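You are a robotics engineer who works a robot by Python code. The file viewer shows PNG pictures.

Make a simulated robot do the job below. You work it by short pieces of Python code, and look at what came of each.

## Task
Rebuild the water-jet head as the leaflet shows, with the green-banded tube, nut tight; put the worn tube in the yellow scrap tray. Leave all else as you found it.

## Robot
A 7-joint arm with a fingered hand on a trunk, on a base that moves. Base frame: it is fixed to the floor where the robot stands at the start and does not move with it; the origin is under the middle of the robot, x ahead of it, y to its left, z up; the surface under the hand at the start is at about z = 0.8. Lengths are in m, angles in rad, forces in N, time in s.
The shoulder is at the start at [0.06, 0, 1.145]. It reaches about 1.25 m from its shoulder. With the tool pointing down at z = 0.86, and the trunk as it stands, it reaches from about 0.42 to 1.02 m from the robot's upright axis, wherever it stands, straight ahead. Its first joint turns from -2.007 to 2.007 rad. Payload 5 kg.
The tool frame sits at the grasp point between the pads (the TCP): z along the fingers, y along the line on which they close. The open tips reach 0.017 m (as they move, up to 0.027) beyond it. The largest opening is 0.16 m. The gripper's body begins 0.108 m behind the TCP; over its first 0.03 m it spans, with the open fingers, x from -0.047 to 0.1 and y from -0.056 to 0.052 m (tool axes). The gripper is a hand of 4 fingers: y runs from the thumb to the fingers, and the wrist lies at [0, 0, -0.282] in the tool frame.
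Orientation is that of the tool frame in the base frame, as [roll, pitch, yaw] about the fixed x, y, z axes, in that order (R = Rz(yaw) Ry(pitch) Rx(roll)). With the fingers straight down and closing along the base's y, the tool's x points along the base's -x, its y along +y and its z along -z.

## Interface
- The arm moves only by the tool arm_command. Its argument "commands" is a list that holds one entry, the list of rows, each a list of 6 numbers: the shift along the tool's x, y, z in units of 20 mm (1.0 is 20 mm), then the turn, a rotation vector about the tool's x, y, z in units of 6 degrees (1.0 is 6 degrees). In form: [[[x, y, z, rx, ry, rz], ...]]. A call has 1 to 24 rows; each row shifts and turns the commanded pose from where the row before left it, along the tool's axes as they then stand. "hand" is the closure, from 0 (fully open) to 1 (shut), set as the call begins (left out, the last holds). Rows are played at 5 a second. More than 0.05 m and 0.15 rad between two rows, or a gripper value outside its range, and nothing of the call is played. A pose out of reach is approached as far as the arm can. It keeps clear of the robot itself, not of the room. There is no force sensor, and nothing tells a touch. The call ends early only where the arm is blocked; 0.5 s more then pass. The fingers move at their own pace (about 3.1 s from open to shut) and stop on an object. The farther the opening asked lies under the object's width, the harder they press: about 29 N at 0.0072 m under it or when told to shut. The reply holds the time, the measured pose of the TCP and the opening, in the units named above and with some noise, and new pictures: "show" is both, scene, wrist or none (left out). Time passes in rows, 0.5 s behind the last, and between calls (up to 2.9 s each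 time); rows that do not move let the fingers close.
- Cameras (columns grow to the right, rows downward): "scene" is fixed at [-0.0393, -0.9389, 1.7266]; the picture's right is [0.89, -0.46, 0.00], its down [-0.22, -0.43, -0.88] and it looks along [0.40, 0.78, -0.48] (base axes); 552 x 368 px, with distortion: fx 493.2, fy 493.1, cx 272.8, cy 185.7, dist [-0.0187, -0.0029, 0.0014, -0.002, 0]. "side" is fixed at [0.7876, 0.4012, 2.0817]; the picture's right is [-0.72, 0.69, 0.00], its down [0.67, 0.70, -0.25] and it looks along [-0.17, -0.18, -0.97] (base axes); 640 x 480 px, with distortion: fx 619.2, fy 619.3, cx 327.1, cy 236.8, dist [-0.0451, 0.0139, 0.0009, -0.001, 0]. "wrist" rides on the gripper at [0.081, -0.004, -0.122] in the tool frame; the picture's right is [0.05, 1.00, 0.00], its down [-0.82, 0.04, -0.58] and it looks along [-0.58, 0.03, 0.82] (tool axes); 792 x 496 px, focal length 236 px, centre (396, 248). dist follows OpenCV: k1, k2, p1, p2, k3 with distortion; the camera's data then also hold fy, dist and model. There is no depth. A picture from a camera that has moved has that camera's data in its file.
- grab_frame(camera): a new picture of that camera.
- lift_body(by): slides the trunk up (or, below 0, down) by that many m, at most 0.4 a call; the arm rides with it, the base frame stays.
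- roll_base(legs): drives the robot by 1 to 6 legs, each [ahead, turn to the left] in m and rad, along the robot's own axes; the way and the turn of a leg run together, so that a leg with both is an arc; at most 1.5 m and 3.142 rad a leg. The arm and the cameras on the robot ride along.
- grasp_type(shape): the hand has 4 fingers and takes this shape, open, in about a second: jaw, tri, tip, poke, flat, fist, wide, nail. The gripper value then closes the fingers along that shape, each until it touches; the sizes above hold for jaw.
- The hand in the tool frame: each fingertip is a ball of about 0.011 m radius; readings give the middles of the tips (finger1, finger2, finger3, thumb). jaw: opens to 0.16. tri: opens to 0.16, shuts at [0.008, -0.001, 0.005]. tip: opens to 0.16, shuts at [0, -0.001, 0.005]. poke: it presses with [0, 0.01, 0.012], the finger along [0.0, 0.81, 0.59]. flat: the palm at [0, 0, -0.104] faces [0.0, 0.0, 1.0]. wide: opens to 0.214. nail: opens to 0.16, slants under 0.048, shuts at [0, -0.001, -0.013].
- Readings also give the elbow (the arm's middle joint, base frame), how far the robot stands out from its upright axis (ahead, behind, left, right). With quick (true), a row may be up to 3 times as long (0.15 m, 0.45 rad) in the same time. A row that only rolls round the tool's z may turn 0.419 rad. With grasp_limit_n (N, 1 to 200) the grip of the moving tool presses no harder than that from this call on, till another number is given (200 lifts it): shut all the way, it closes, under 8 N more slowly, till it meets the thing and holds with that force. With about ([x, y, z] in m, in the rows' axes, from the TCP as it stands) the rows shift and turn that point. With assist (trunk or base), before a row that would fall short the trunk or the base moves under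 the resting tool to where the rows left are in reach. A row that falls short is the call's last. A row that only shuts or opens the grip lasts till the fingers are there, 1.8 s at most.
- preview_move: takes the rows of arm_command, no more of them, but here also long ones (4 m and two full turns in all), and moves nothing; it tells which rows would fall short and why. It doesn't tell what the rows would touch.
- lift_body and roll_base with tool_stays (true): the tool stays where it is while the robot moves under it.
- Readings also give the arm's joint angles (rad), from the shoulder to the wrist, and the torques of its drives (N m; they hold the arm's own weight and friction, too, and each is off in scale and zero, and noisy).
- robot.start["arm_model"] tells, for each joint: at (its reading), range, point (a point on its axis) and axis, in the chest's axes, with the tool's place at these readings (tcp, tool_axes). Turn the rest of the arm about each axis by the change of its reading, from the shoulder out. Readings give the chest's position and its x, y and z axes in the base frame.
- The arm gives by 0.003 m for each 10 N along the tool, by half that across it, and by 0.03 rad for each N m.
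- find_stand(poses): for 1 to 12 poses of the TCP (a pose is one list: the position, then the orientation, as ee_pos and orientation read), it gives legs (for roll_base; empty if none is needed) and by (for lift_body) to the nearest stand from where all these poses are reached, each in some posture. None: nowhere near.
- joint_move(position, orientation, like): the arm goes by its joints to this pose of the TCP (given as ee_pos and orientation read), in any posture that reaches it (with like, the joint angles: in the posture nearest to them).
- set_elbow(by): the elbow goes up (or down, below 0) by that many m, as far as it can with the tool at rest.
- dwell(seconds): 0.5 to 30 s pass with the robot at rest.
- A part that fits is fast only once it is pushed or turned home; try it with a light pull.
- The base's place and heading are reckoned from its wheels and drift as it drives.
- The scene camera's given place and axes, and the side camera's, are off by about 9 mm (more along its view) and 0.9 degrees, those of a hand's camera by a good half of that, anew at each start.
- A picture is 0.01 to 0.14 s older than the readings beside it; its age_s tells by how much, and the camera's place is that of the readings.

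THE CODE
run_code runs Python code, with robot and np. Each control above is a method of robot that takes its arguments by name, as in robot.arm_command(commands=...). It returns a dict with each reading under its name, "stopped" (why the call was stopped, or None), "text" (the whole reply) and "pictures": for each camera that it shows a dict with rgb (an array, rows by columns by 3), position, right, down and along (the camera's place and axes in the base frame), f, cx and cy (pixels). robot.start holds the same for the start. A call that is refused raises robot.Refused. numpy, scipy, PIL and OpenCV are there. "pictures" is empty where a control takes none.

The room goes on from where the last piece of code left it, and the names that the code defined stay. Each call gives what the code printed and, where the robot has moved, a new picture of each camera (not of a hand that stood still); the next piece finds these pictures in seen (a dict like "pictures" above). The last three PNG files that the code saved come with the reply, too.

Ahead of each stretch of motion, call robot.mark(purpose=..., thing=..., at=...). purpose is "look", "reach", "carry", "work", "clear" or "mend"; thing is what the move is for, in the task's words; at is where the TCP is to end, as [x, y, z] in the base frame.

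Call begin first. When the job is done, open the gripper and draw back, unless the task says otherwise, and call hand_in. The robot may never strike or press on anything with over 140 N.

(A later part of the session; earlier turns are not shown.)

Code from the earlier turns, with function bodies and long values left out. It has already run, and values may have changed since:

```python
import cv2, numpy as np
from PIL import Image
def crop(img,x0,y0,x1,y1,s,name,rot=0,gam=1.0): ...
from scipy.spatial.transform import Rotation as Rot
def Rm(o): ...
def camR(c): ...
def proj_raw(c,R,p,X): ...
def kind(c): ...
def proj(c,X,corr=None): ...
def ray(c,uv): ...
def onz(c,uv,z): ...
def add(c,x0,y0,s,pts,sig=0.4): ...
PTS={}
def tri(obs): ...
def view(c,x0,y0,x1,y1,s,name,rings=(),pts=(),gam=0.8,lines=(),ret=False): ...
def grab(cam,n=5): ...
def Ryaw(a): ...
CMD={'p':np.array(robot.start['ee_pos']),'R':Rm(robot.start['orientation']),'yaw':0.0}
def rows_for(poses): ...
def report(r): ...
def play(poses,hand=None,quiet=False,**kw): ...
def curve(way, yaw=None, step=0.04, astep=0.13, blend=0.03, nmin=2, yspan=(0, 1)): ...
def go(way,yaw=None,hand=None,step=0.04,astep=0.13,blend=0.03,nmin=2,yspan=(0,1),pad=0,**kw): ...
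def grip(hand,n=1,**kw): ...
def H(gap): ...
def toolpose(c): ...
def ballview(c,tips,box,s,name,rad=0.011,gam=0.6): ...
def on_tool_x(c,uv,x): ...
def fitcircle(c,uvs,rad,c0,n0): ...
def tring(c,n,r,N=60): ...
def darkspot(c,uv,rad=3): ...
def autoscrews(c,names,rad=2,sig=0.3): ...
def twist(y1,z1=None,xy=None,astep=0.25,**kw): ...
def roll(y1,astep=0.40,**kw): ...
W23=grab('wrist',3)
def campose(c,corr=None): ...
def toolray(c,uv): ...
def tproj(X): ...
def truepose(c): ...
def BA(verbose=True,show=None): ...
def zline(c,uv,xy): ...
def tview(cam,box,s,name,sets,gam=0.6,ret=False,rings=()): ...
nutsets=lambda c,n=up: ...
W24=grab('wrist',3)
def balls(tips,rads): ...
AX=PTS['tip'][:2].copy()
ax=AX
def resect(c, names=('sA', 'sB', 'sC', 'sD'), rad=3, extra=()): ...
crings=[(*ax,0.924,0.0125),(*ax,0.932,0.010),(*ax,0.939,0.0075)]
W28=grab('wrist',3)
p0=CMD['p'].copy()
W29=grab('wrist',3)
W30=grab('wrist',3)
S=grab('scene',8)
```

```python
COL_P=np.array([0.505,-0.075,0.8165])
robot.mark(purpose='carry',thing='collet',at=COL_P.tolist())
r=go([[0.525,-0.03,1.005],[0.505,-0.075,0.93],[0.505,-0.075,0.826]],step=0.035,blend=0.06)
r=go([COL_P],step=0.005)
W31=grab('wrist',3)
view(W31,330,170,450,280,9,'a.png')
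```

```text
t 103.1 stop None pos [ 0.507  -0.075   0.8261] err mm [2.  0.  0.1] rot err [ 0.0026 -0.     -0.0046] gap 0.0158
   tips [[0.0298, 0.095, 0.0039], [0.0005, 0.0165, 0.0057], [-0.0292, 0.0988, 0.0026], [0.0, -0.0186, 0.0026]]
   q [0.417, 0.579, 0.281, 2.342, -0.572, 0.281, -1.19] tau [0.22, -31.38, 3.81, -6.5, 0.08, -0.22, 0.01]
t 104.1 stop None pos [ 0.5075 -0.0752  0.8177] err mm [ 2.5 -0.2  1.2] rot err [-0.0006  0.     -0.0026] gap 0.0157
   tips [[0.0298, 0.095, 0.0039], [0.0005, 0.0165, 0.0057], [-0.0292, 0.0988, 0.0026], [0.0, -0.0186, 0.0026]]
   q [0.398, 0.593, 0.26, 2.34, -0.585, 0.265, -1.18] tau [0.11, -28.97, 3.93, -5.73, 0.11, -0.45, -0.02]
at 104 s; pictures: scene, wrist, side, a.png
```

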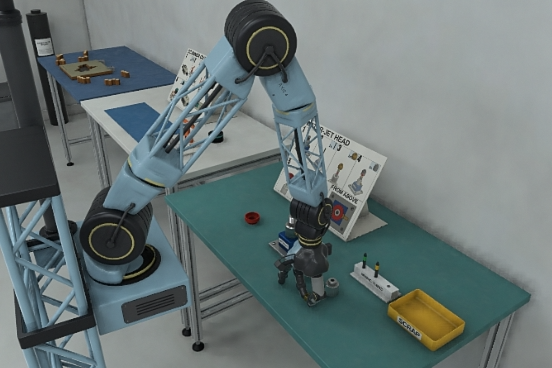

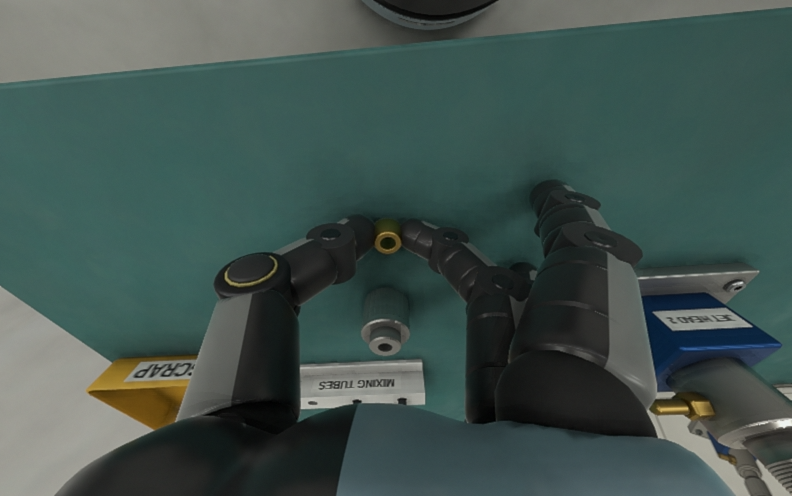

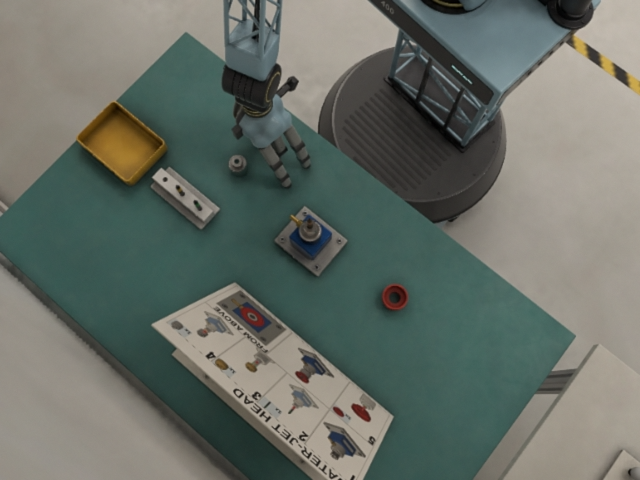

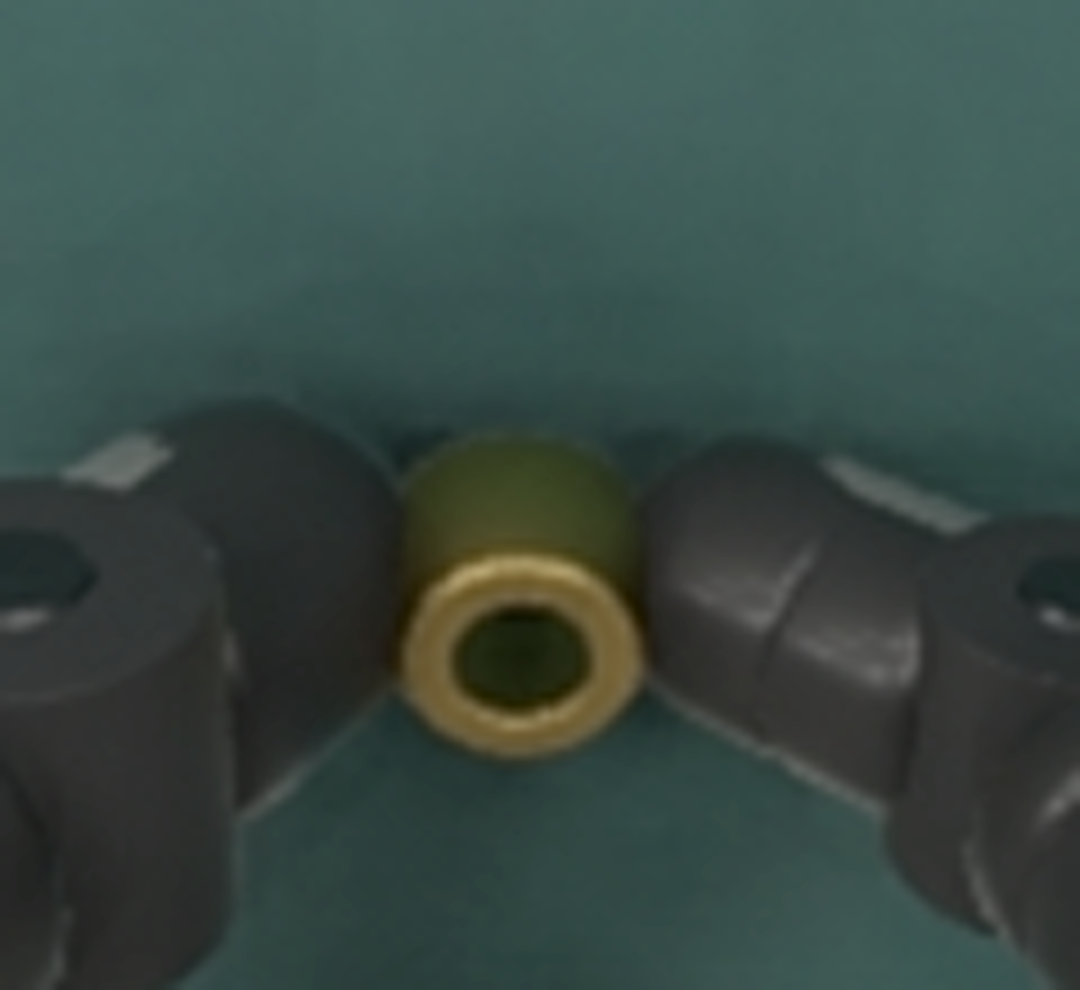

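```python
robot.mark(purpose='clear',thing='collet',at=[0.505,-0.075,0.88])
r=grip(H(0.036),1)
W32=grab('wrist',3)
robot.mark(purpose='reach',thing='worn tube',at=[*AX,0.948])
YT=-np.pi/2
r=go([[0.505,-0.075,1.01],[AX[0]-0.001,AX[1],1.025],[AX[0]-0.001,AX[1],0.985]],yaw=YT,step=0.04,blend=0.09,yspan=(0.15,0.92),astep=0.148)
W33=grab('wrist',3); p,R=resect(W33)
a=view(W32,330,170,450,280,7,'',ret=True); b=view(W33,330,150,450,260,7,'',[(*ax,0.924,0.0125),(*ax,0.9724,0.002)],ret=True)
Image.fromarray(np.hstack([a,b])).save('a.png')
```

```text
t 105.8 stop None pos [ 0.5075 -0.0754  0.8172] err mm [ 2.5 -0.4  0.7] rot err [-0.0006  0.     -0.0026] gap 0.0378
   tips [[0.0295, 0.1199, -0.0108], [0.0003, 0.023, 0.004], [-0.0296, 0.1199, -0.0103], [-0.0007, -0.0302, 0.0038]]
   q [0.396, 0.593, 0.258, 2.342, -0.586, 0.265, -1.178] tau [0.0, -29.77, 4.35, -5.97, 0.18, -0.35, 0.0]
t 109.5 stop None pos [0.5851 0.1546 0.9862] err mm [1.9 1.3 1.2] rot err [ 0.      0.0056 -0.0008] gap 0.0355
   tips [[0.0291, 0.1251, -0.0143], [-0.0003, 0.0282, 0.0053], [-0.0297, 0.1252, -0.015], [0.0007, -0.0306, 0.0042]]
   q [0.002, 0.389, 0.339, 2.079, -0.192, 0.707, 0.463] tau [0.81, -30.51, 4.55, -12.6, 0.2, -0.36, -0.06]
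resect rms px 1.18 TCP [0.585  0.1544 0.9849] tilt [-0.0086 -0.0021] cmd [0.5832 0.1533 0.985 ]
at 110 s; pictures: scene, wrist, side, a.png
```

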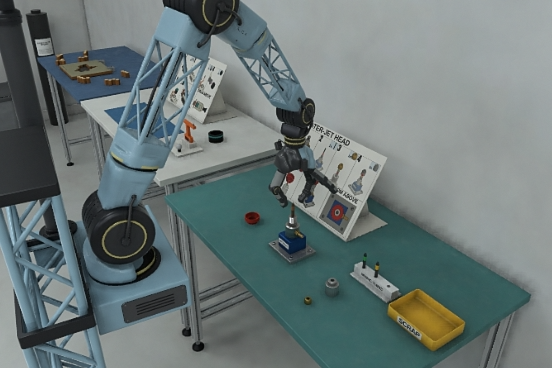

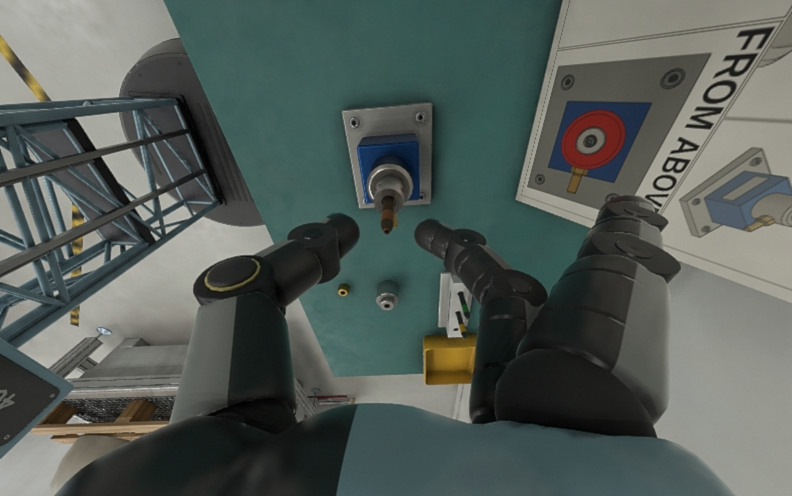

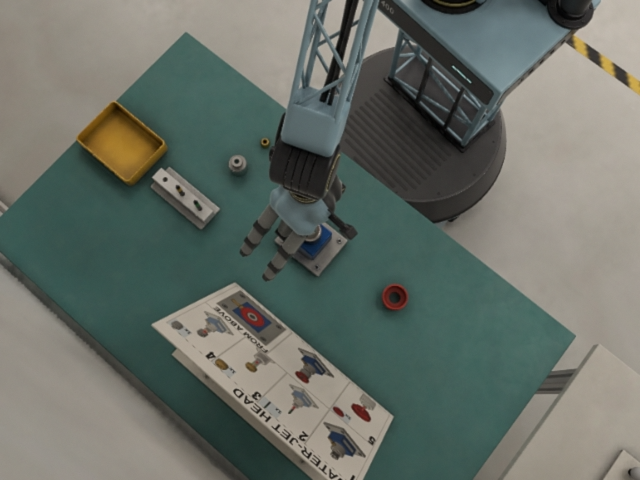

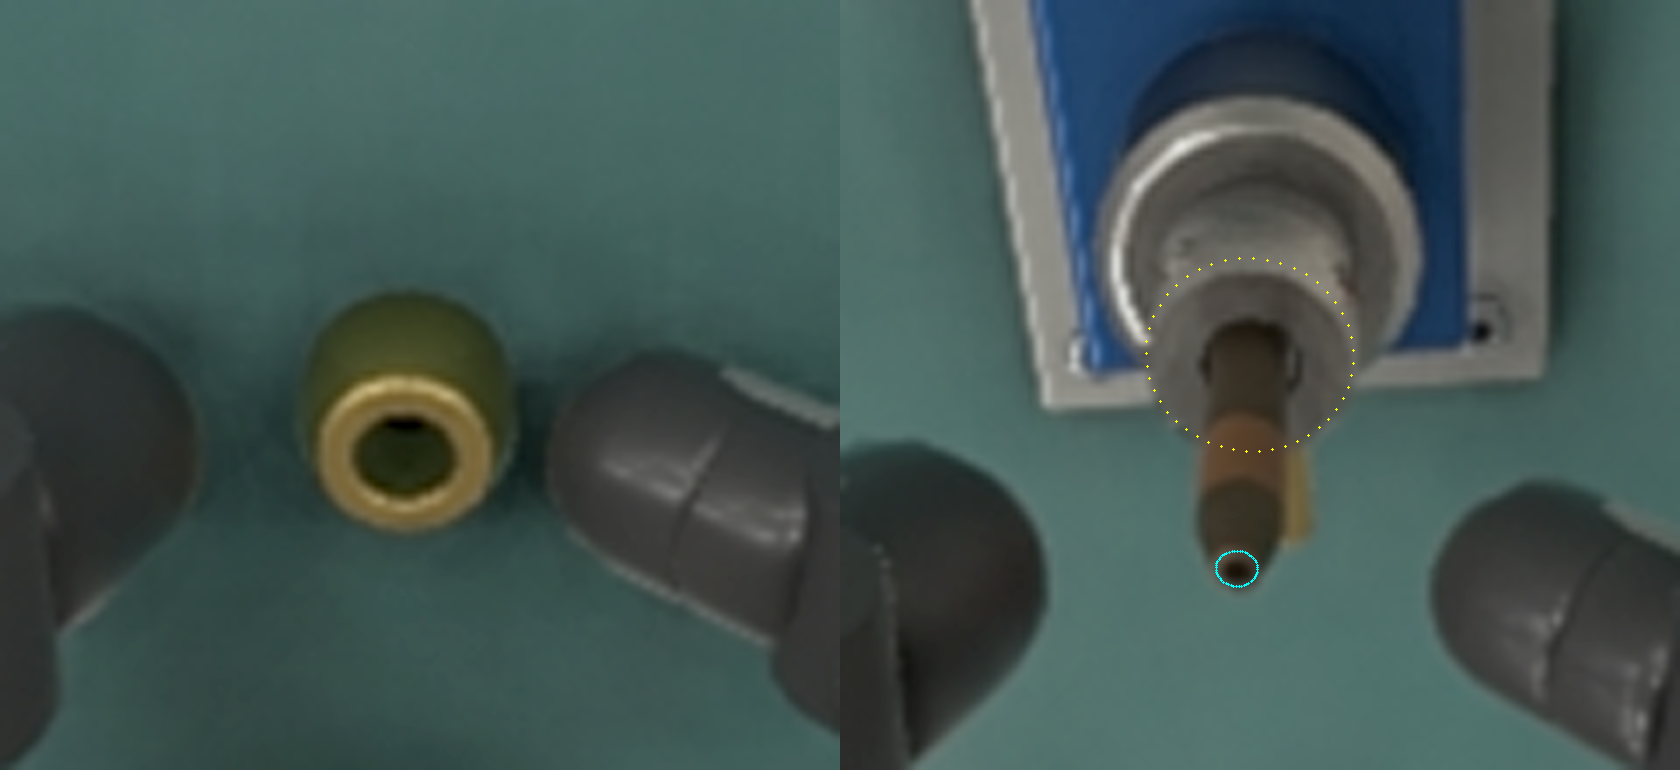

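```python
p,R=resect(W33,('sB','sC','sD')); print(R.T@(PTS['tip']-p))
r=go([[AX[0]-0.0013,AX[1]-0.0008,0.948]],step=0.015)
W34=grab('wrist',3); p,R=resect(W34,('sB','sC')); print(R.T@(PTS['tip']-p))
r=grip(1.0,1,grasp_limit_n=10)
W35=grab('wrist',3); p,R=resect(W35,('sB','sC')); print(R.T@(PTS['tip']-p))
rr=[(*ax,0.927,0.0125),(*ax,0.927,0.0055),(*ax,0.9724,0.002)]
a=view(W34,340,170,440,290,8,'',rr,ret=True); b=view(W35,340,170,440,290,8,'',rr,ret=True)
Image.fromarray(np.hstack([a,b])).save('a.png')
```

```text
resect rms px 0.09 TCP [0.5851 0.1544 0.9846] tilt [-0.0082 -0.002 ] cmd [0.5832 0.1533 0.985 ]
[-0.00104376 -0.00075221  0.01220256]
t 110.8 stop None pos [0.5841 0.152  0.9472] err mm [ 1.2 -0.5 -0.8] rot err [ 0.001   0.0056 -0.0018] gap 0.0355
   tips [[0.0291, 0.1251, -0.0143], [-0.0003, 0.0282, 0.0053], [-0.0297, 0.1252, -0.015], [0.0007, -0.0306, 0.0042]]
   q [-0.019, 0.447, 0.312, 2.1, -0.222, 0.63, 0.485] tau [0.16, -31.14, 3.71, -11.91, 0.05, -0.4, 0.02]
resect rms px 0.06 TCP [0.5845 0.153  0.9475] tilt [-0.0087 -0.0002] cmd [0.5829 0.1525 0.948 ]
[ 0.00033467 -0.00046001 -0.02485927]
t 112.9 stop None pos [0.5841 0.152  0.947 ] err mm [ 1.2 -0.5 -1. ] rot err [ 0.001   0.0056 -0.0018] gap 0.0058
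   tips [[0.0301, 0.1107, -0.0031], [-0.0004, 0.0124, 0.0059], [-0.0303, 0.1088, -0.0026], [-0.0005, -0.0148, 0.004]]
   q [-0.019, 0.447, 0.312, 2.101, -0.222, 0.63, 0.485] tau [0.61, -31.63, 4.32, -11.54, 0.14, -0.1, -0.03]
resect rms px 0.03 TCP [0.5844 0.1529 0.9473] tilt [-0.008  -0.0003] cmd [0.5829 0.1525 0.948 ]
[ 0.00035567 -0.00040316 -0.02507028]
at 113 s; pictures: scene, wrist, side, a.png
```

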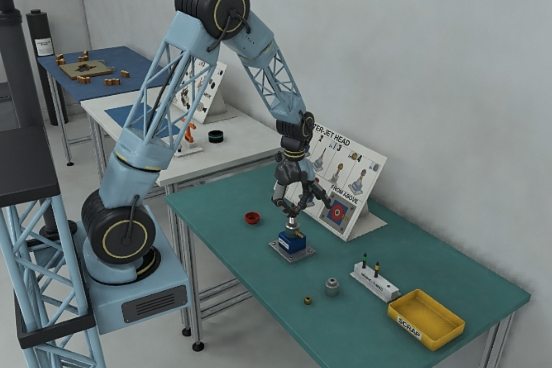

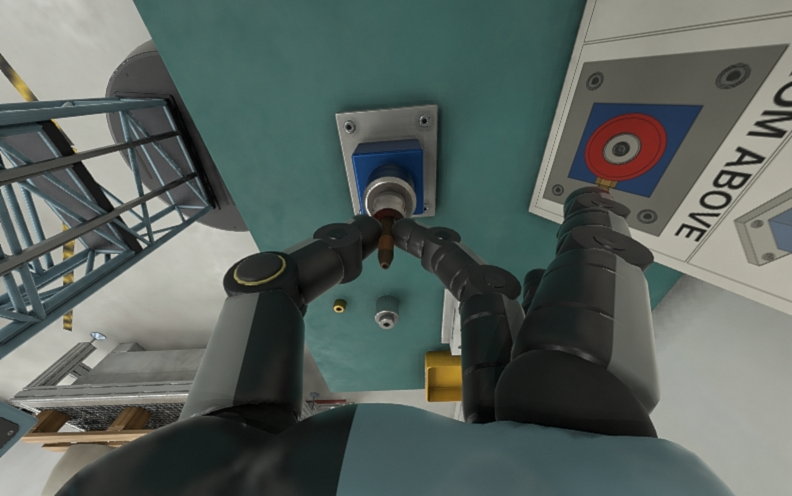

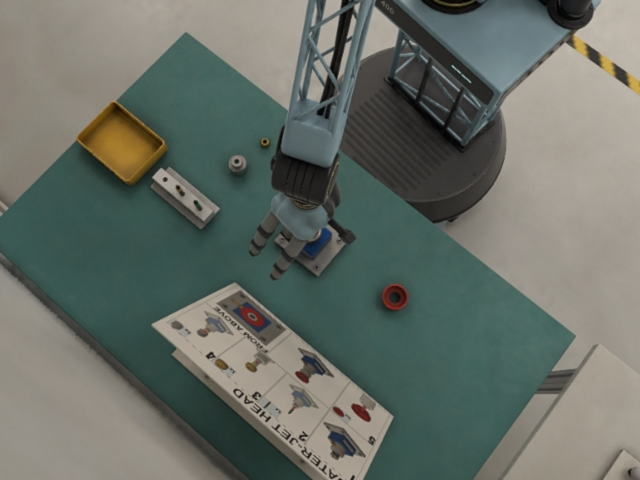

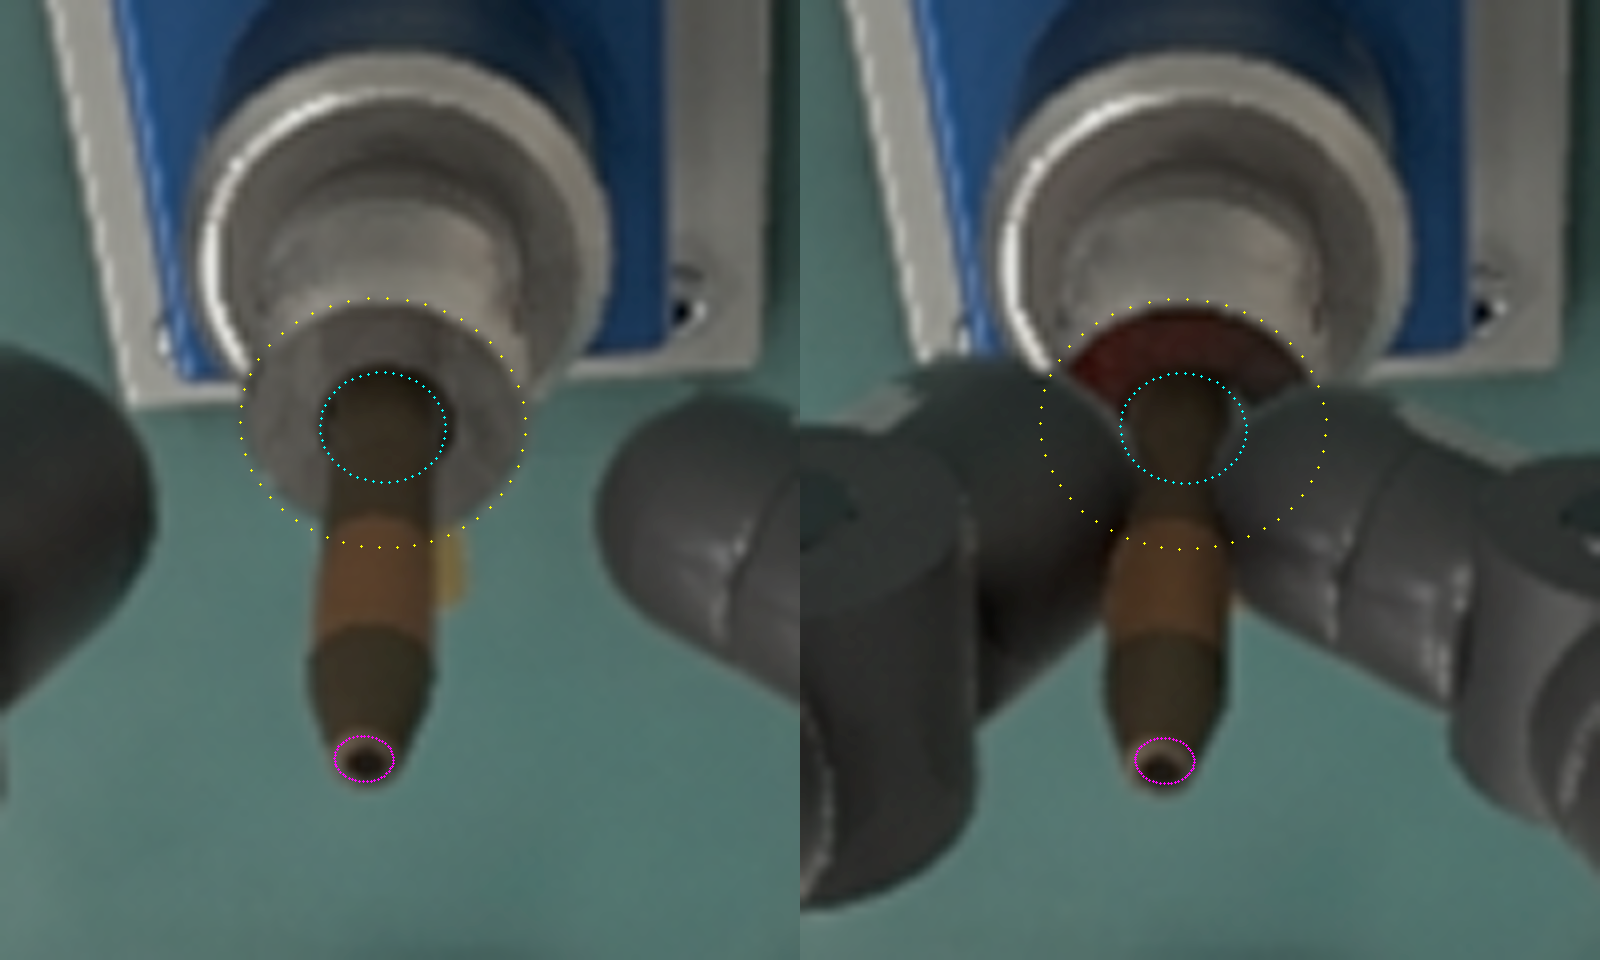

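```python
TUBE_SEAT=CMD['p'].copy()
robot.mark(purpose='carry',thing='worn tube',at=[0.731,-0.275,0.85])
r=go([CMD['p']+[0,0,0.052]],step=0.01)
W36=grab('wrist',4); p,R=resect(W36,('sB','sC'))
a=view(W35,340,160,440,290,8,'',ret=True); b=view(W36,340,160,440,290,8,'',rr[:2],ret=True)
Image.fromarray(np.hstack([a,b])).save('a.png')
S=grab('scene',8); view(S,270,175,315,245,16,'b.png',rr[:1])
```

```text
t 114.8 stop None pos [0.5844 0.1525 0.9999] err mm [ 1.5 -0.  -0.1] rot err [ 0.002   0.0036 -0.0038] gap 0.0059
   tips [[0.0295, 0.0954, 0.0036], [-0.0004, 0.0124, 0.0059], [-0.0298, 0.0944, 0.0041], [-0.0005, -0.0148, 0.004]]
   q [0.007, 0.363, 0.339, 2.075, -0.173, 0.733, 0.443] tau [0.69, -28.74, 3.88, -13.62, 0.11, -0.19, -0.06]
resect rms px 0.08 TCP [0.5836 0.1526 1.0001] tilt [-0.0045 -0.0003] cmd [0.5829 0.1525 1.    ]
at 115 s; pictures: scene, wrist, side, a.png, b.png
```

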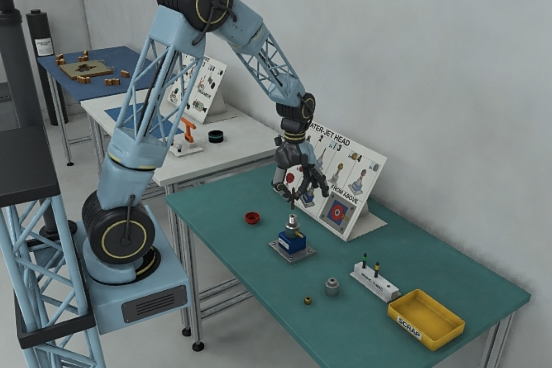

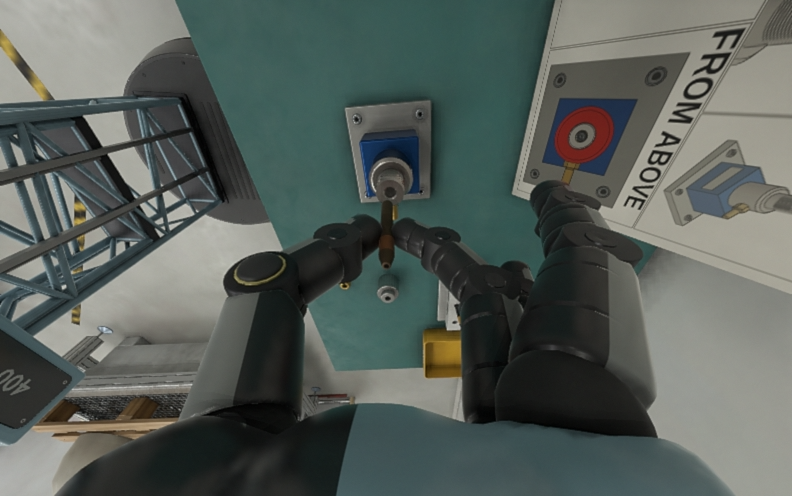

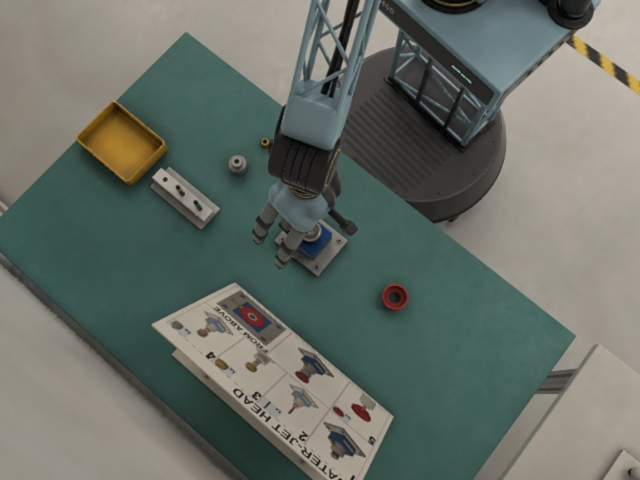

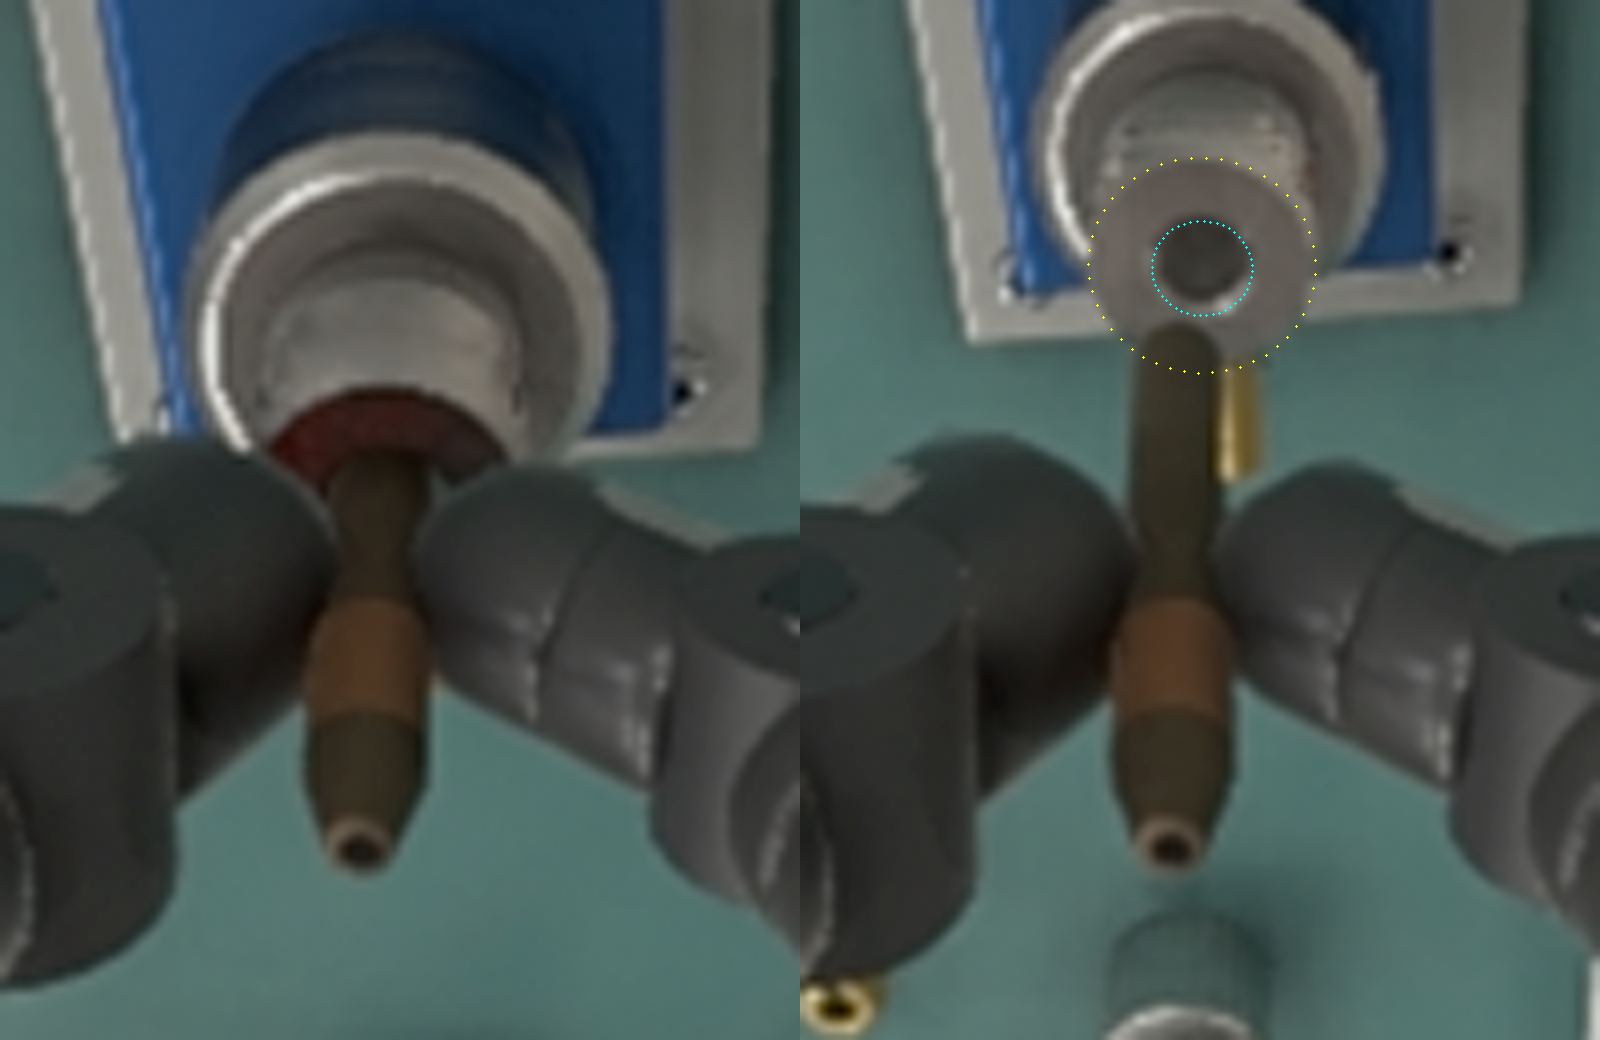

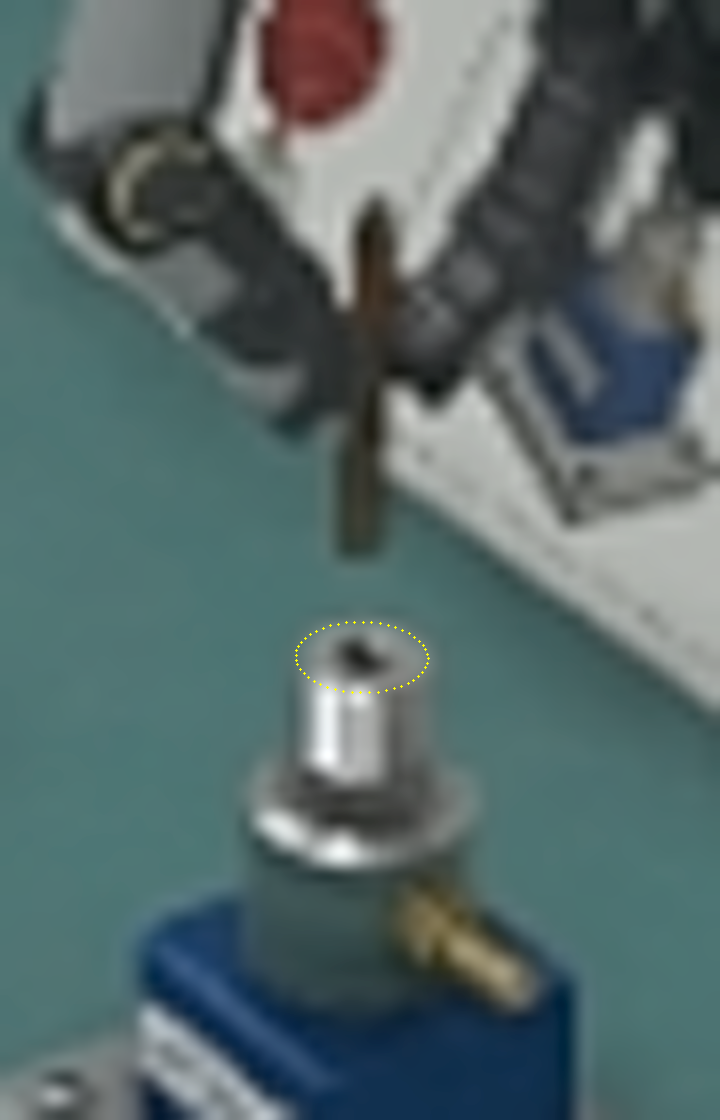

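```python
CMD['tv']=np.zeros(3)
def go2(way,yaw=None,tv=None,tspan=(0,1),hand=None,step=0.04,astep=0.12,blend=0.03,nmin=2,yspan=(0,1),**kw):
    poses,y1=curve(way,yaw,step,astep,blend,nmin,yspan); t0=CMD['tv'].copy(); t1=t0 if tv is None else np.array(tv,float)
    Pp=np.array([CMD['p']]+[p for p,_ in poses]); s=np.cumsum(np.linalg.norm(np.diff(Pp,axis=0),axis=1)); u=s/s[-1] if s[-1]>1e-6 else np.linspace(0,1,len(s)+1)[1:]
    u=np.clip((u-tspan[0])/(tspan[1]-tspan[0]),0,1)
    poses=[(p,Rot.from_rotvec(t0+(t1-t0)*k).as_matrix()@R) for (p,R),k in zip(poses,u)]
    if kw.pop('preview',False): print(len(poses),robot.preview_move(commands=[rows_for(poses)])['text']); return
    r=play(poses,hand,**kw); CMD['yaw']=y1; CMD['tv']=t1; return r
th=np.radians(35); B=np.array([0.728,-0.243,0.809]); T=B-0.051*np.array([0,np.sin(th),-np.cos(th)]); print(T)
robot.mark(purpose='carry',thing='worn tube',at=T.tolist())
way=[[0.66,-0.08,1.005],[0.728,-0.285,0.97],T]
go2(way,tv=[th,0,0],tspan=(0.1,0.85),blend=0.08,preview=True)
r=go2(way,tv=[th,0,0],tspan=(0.1,0.85),blend=0.08)
W37=grab('wrist',3)
S=grab('scene',6); view(S,370,250,480,360,9,'b.png')
```

```text
[ 0.728      -0.2722524   0.85077675]
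16 every row is in reach
fingertips at the last pose, as now bent (base frame): [[0.823, -0.246, 0.865], [0.74, -0.269, 0.846], [0.821, -0.295, 0.831], [0.713, -0.27, 0.848]]
t 118.5 stop None pos [ 0.7267 -0.2722  0.8493] err mm [-1.3  0.1 -1.5] rot err [ 0.0011 -0.0005 -0.0061] gap 0.0058
   tips [[0.0295, 0.0954, 0.0036], [-0.0004, 0.0124, 0.0059], [-0.0298, 0.0944, 0.0041], [-0.0005, -0.0148, 0.004]]
   q [0.831, 1.042, 0.421, 1.372, 0.173, 1.11, -0.644] tau [0.85, -49.08, 11.15, -12.08, 1.04, 0.69, -0.03]
at 118 s; pictures: scene, wrist, side, b.png
```

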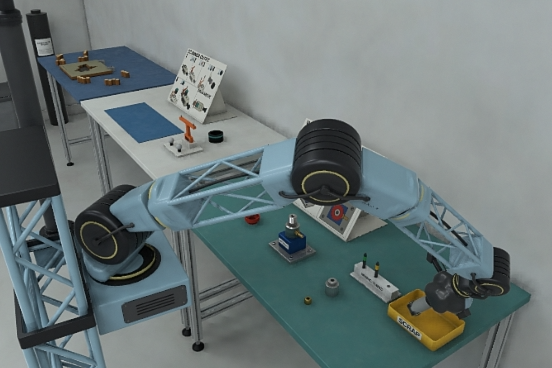

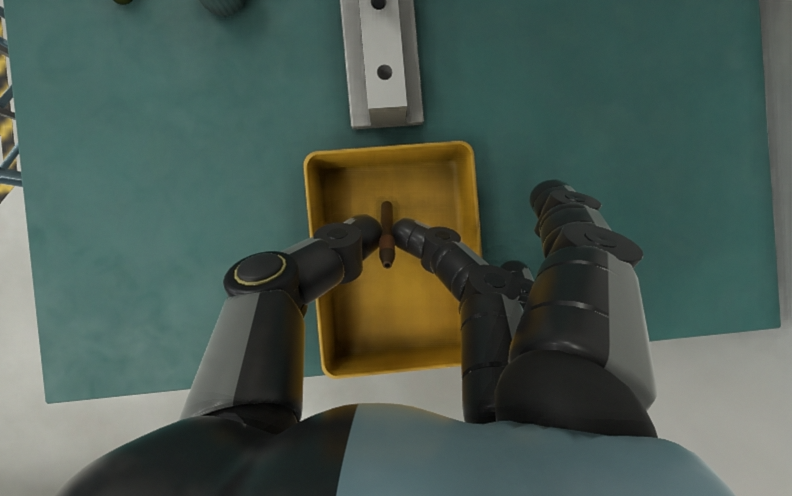

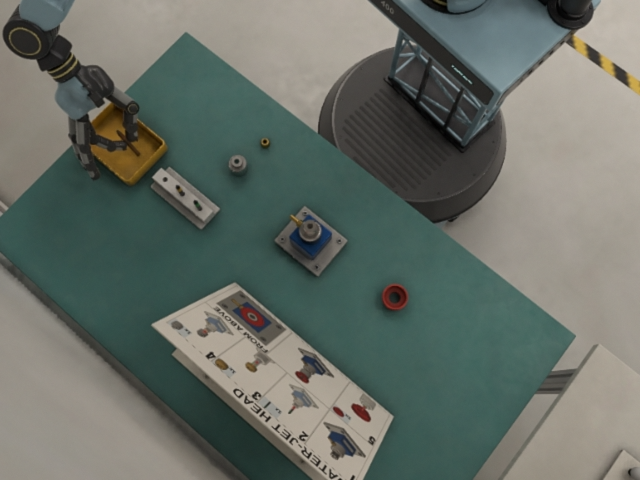

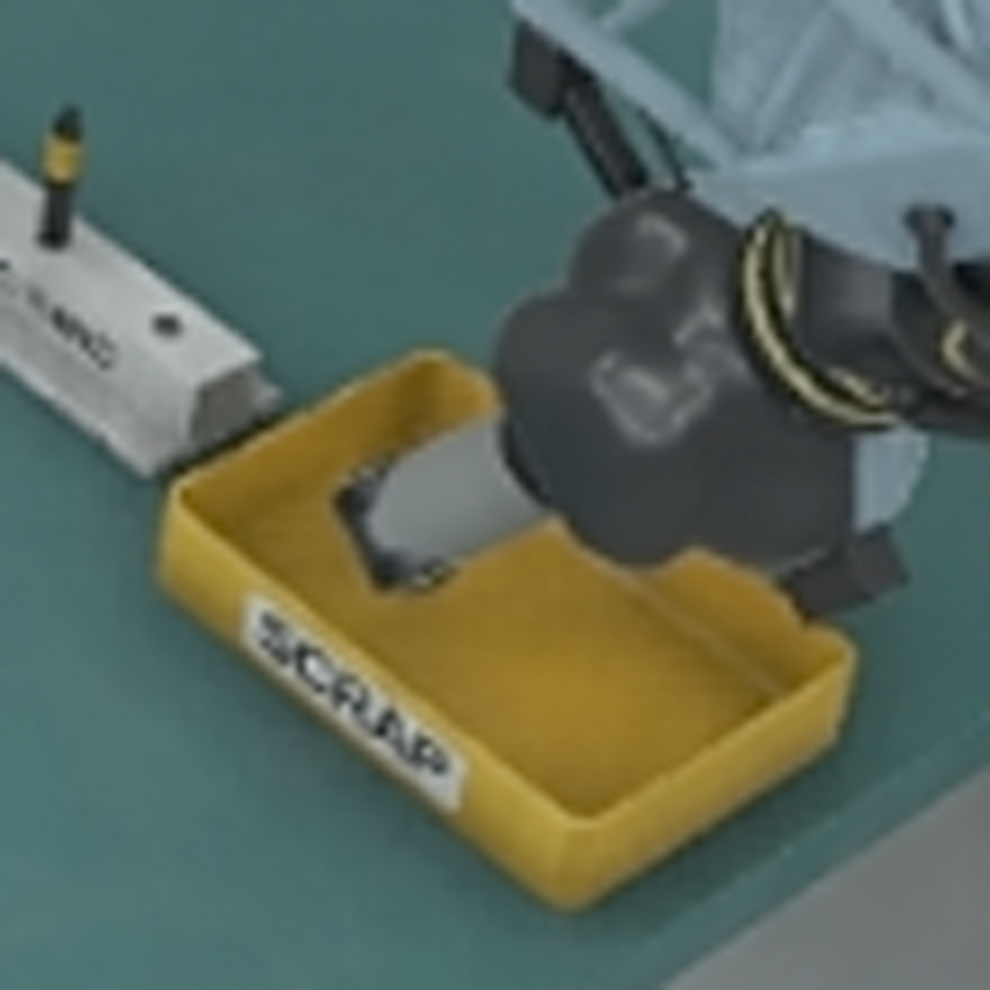

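```python
robot.mark(purpose='clear',thing='worn tube',at=[0.725,-0.25,0.92])
r=grip(H(0.034),1)
G=PTS['gt'].copy()
robot.mark(purpose='reach',thing='green-banded tube',at=[G[0],G[1],0.857])
r=go2([[0.725,-0.265,0.935],[G[0]-0.001,G[1]-0.0005,0.94],[G[0]-0.001,G[1]-0.0005,0.905]],tv=[0,0,0],tspan=(0.05,0.75),blend=0.06)
W38=grab('wrist',4)
view(W38,330,160,460,330,7,'a.png',pts=[PTS[n] for n in ['gt','yt','r3','r4','b3','b4']])
S=grab('scene',6); view(S,370,250,480,360,9,'b.png')
```

```text
t 120.2 stop None pos [ 0.7267 -0.2726  0.8492] err mm [-1.3 -0.3 -1.6] rot err [ 0.0011 -0.0003 -0.006 ] gap 0.0345
   tips [[0.0303, 0.124, -0.0137], [-0.0001, 0.0277, 0.0057], [-0.0299, 0.1239, -0.0143], [0.0015, -0.0296, 0.0039]]
   q [0.831, 1.042, 0.421, 1.372, 0.171, 1.108, -0.644] tau [0.21, -48.18, 11.31, -12.39, 1.05, 0.72, -0.07]
t 122.7 stop None pos [ 0.7082 -0.0511  0.9077] err mm [-0.   1.   2.7] rot err [ 0.      0.0036 -0.0008] gap 0.0345
   tips [[0.0304, 0.1233, -0.0128], [-0.0001, 0.0277, 0.0057], [-0.0309, 0.1245, -0.0145], [0.0015, -0.0296, 0.0039]]
   q [0.314, 0.656, 0.311, 1.834, -0.293, 0.702, 0.162] tau [1.18, -38.34, 5.95, -12.69, 0.2, -0.34, -0.05]
at 123 s; pictures: scene, wrist, side, a.png, b.png
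```

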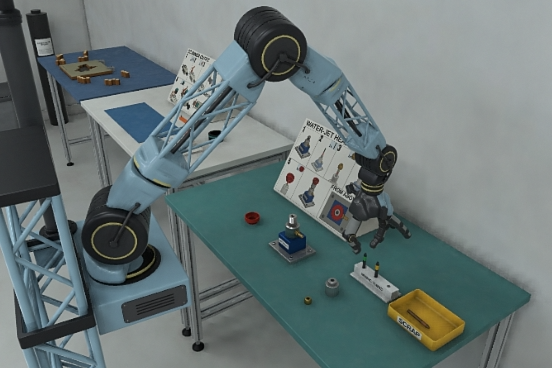

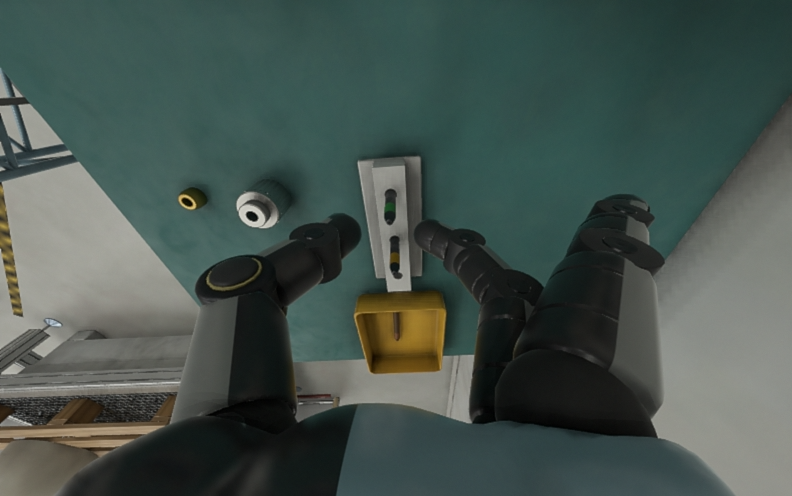

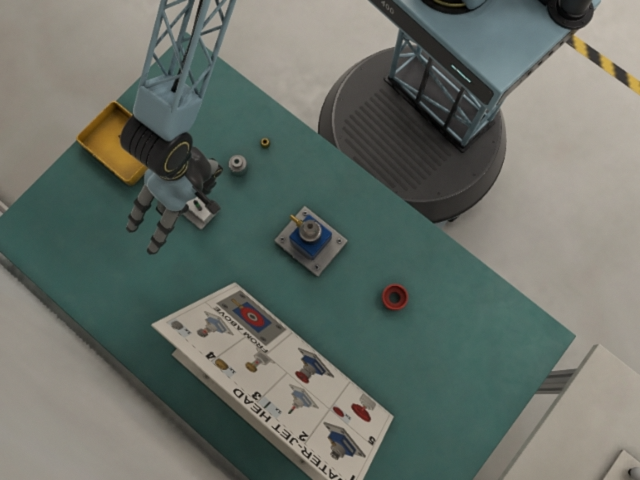

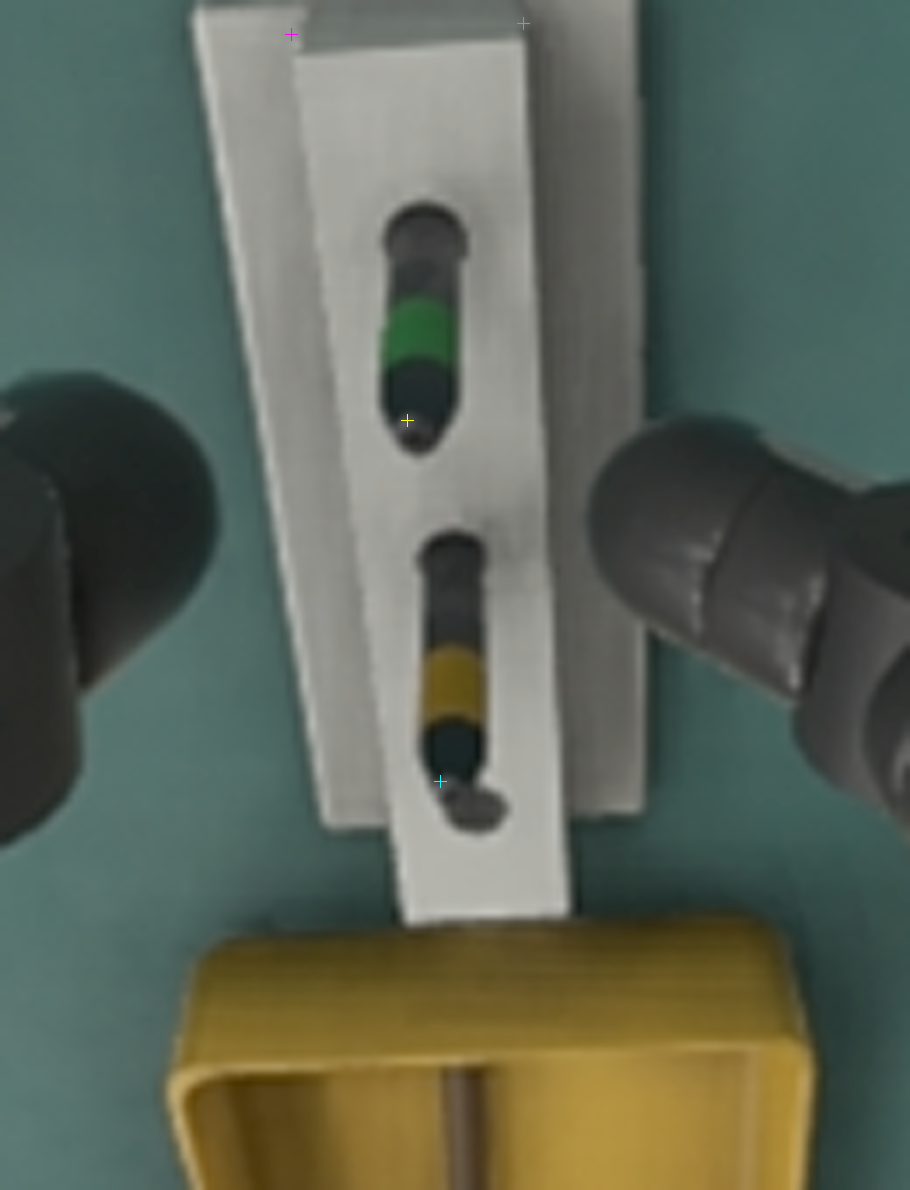

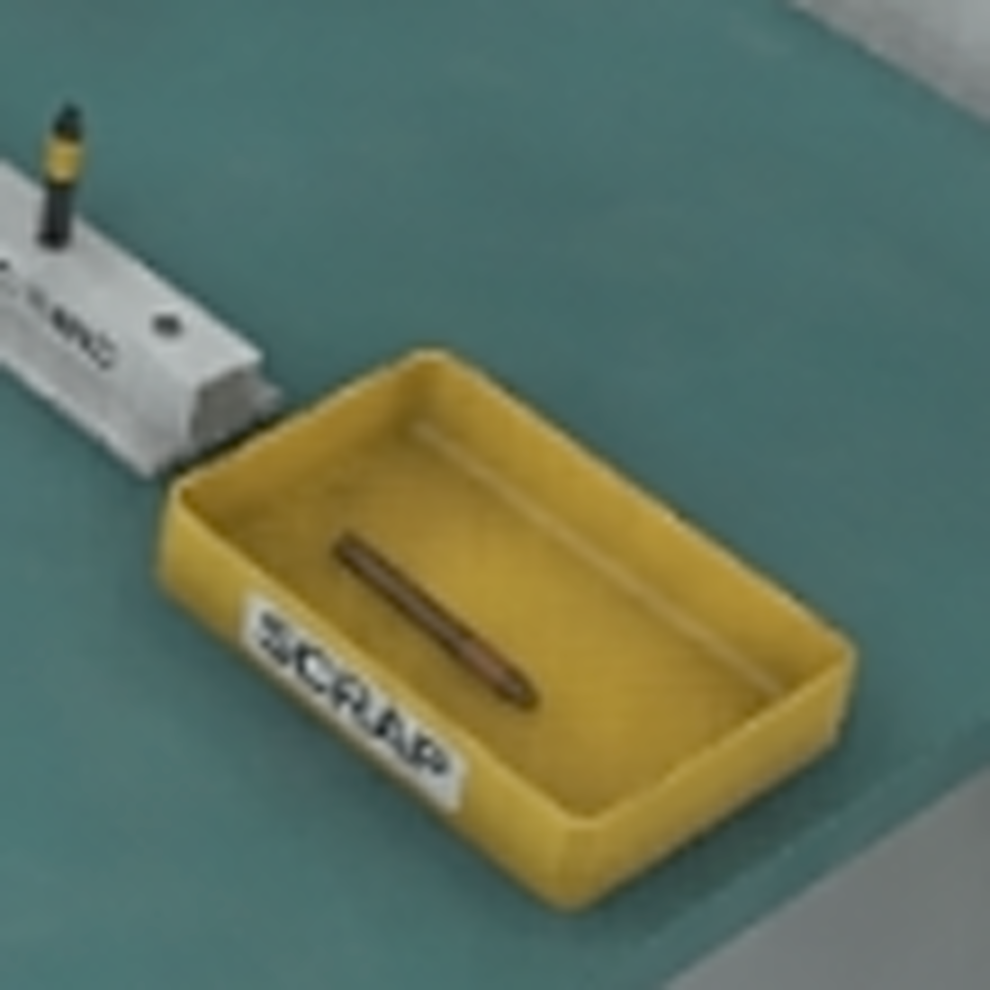

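```python
add(W38,330,160,7,dict(r3=(297,55),r4=(525,42),r1=(403,923),r2=(572,914),b3=(193,8),b1=(324,829),b2=(646,812),gt=(418,436),h3=(474,808)),0.4)
view(W24,280,295,450,415,8,'a.png',pts=[PTS[n] for n in ['h3','r3','r4','b3']])
view(W37,330,0,440,140,8,'b.png',pts=[PTS[n] for n in ['h3','r1','r2','b1','b2']])
view(W23,160,200,290,275,10,'c.png',pts=[PTS[n] for n in ['h3','gt','yt','r1','b1','b3']])
```

```text
at 123 s; pictures: a.png, b.png, c.png
```

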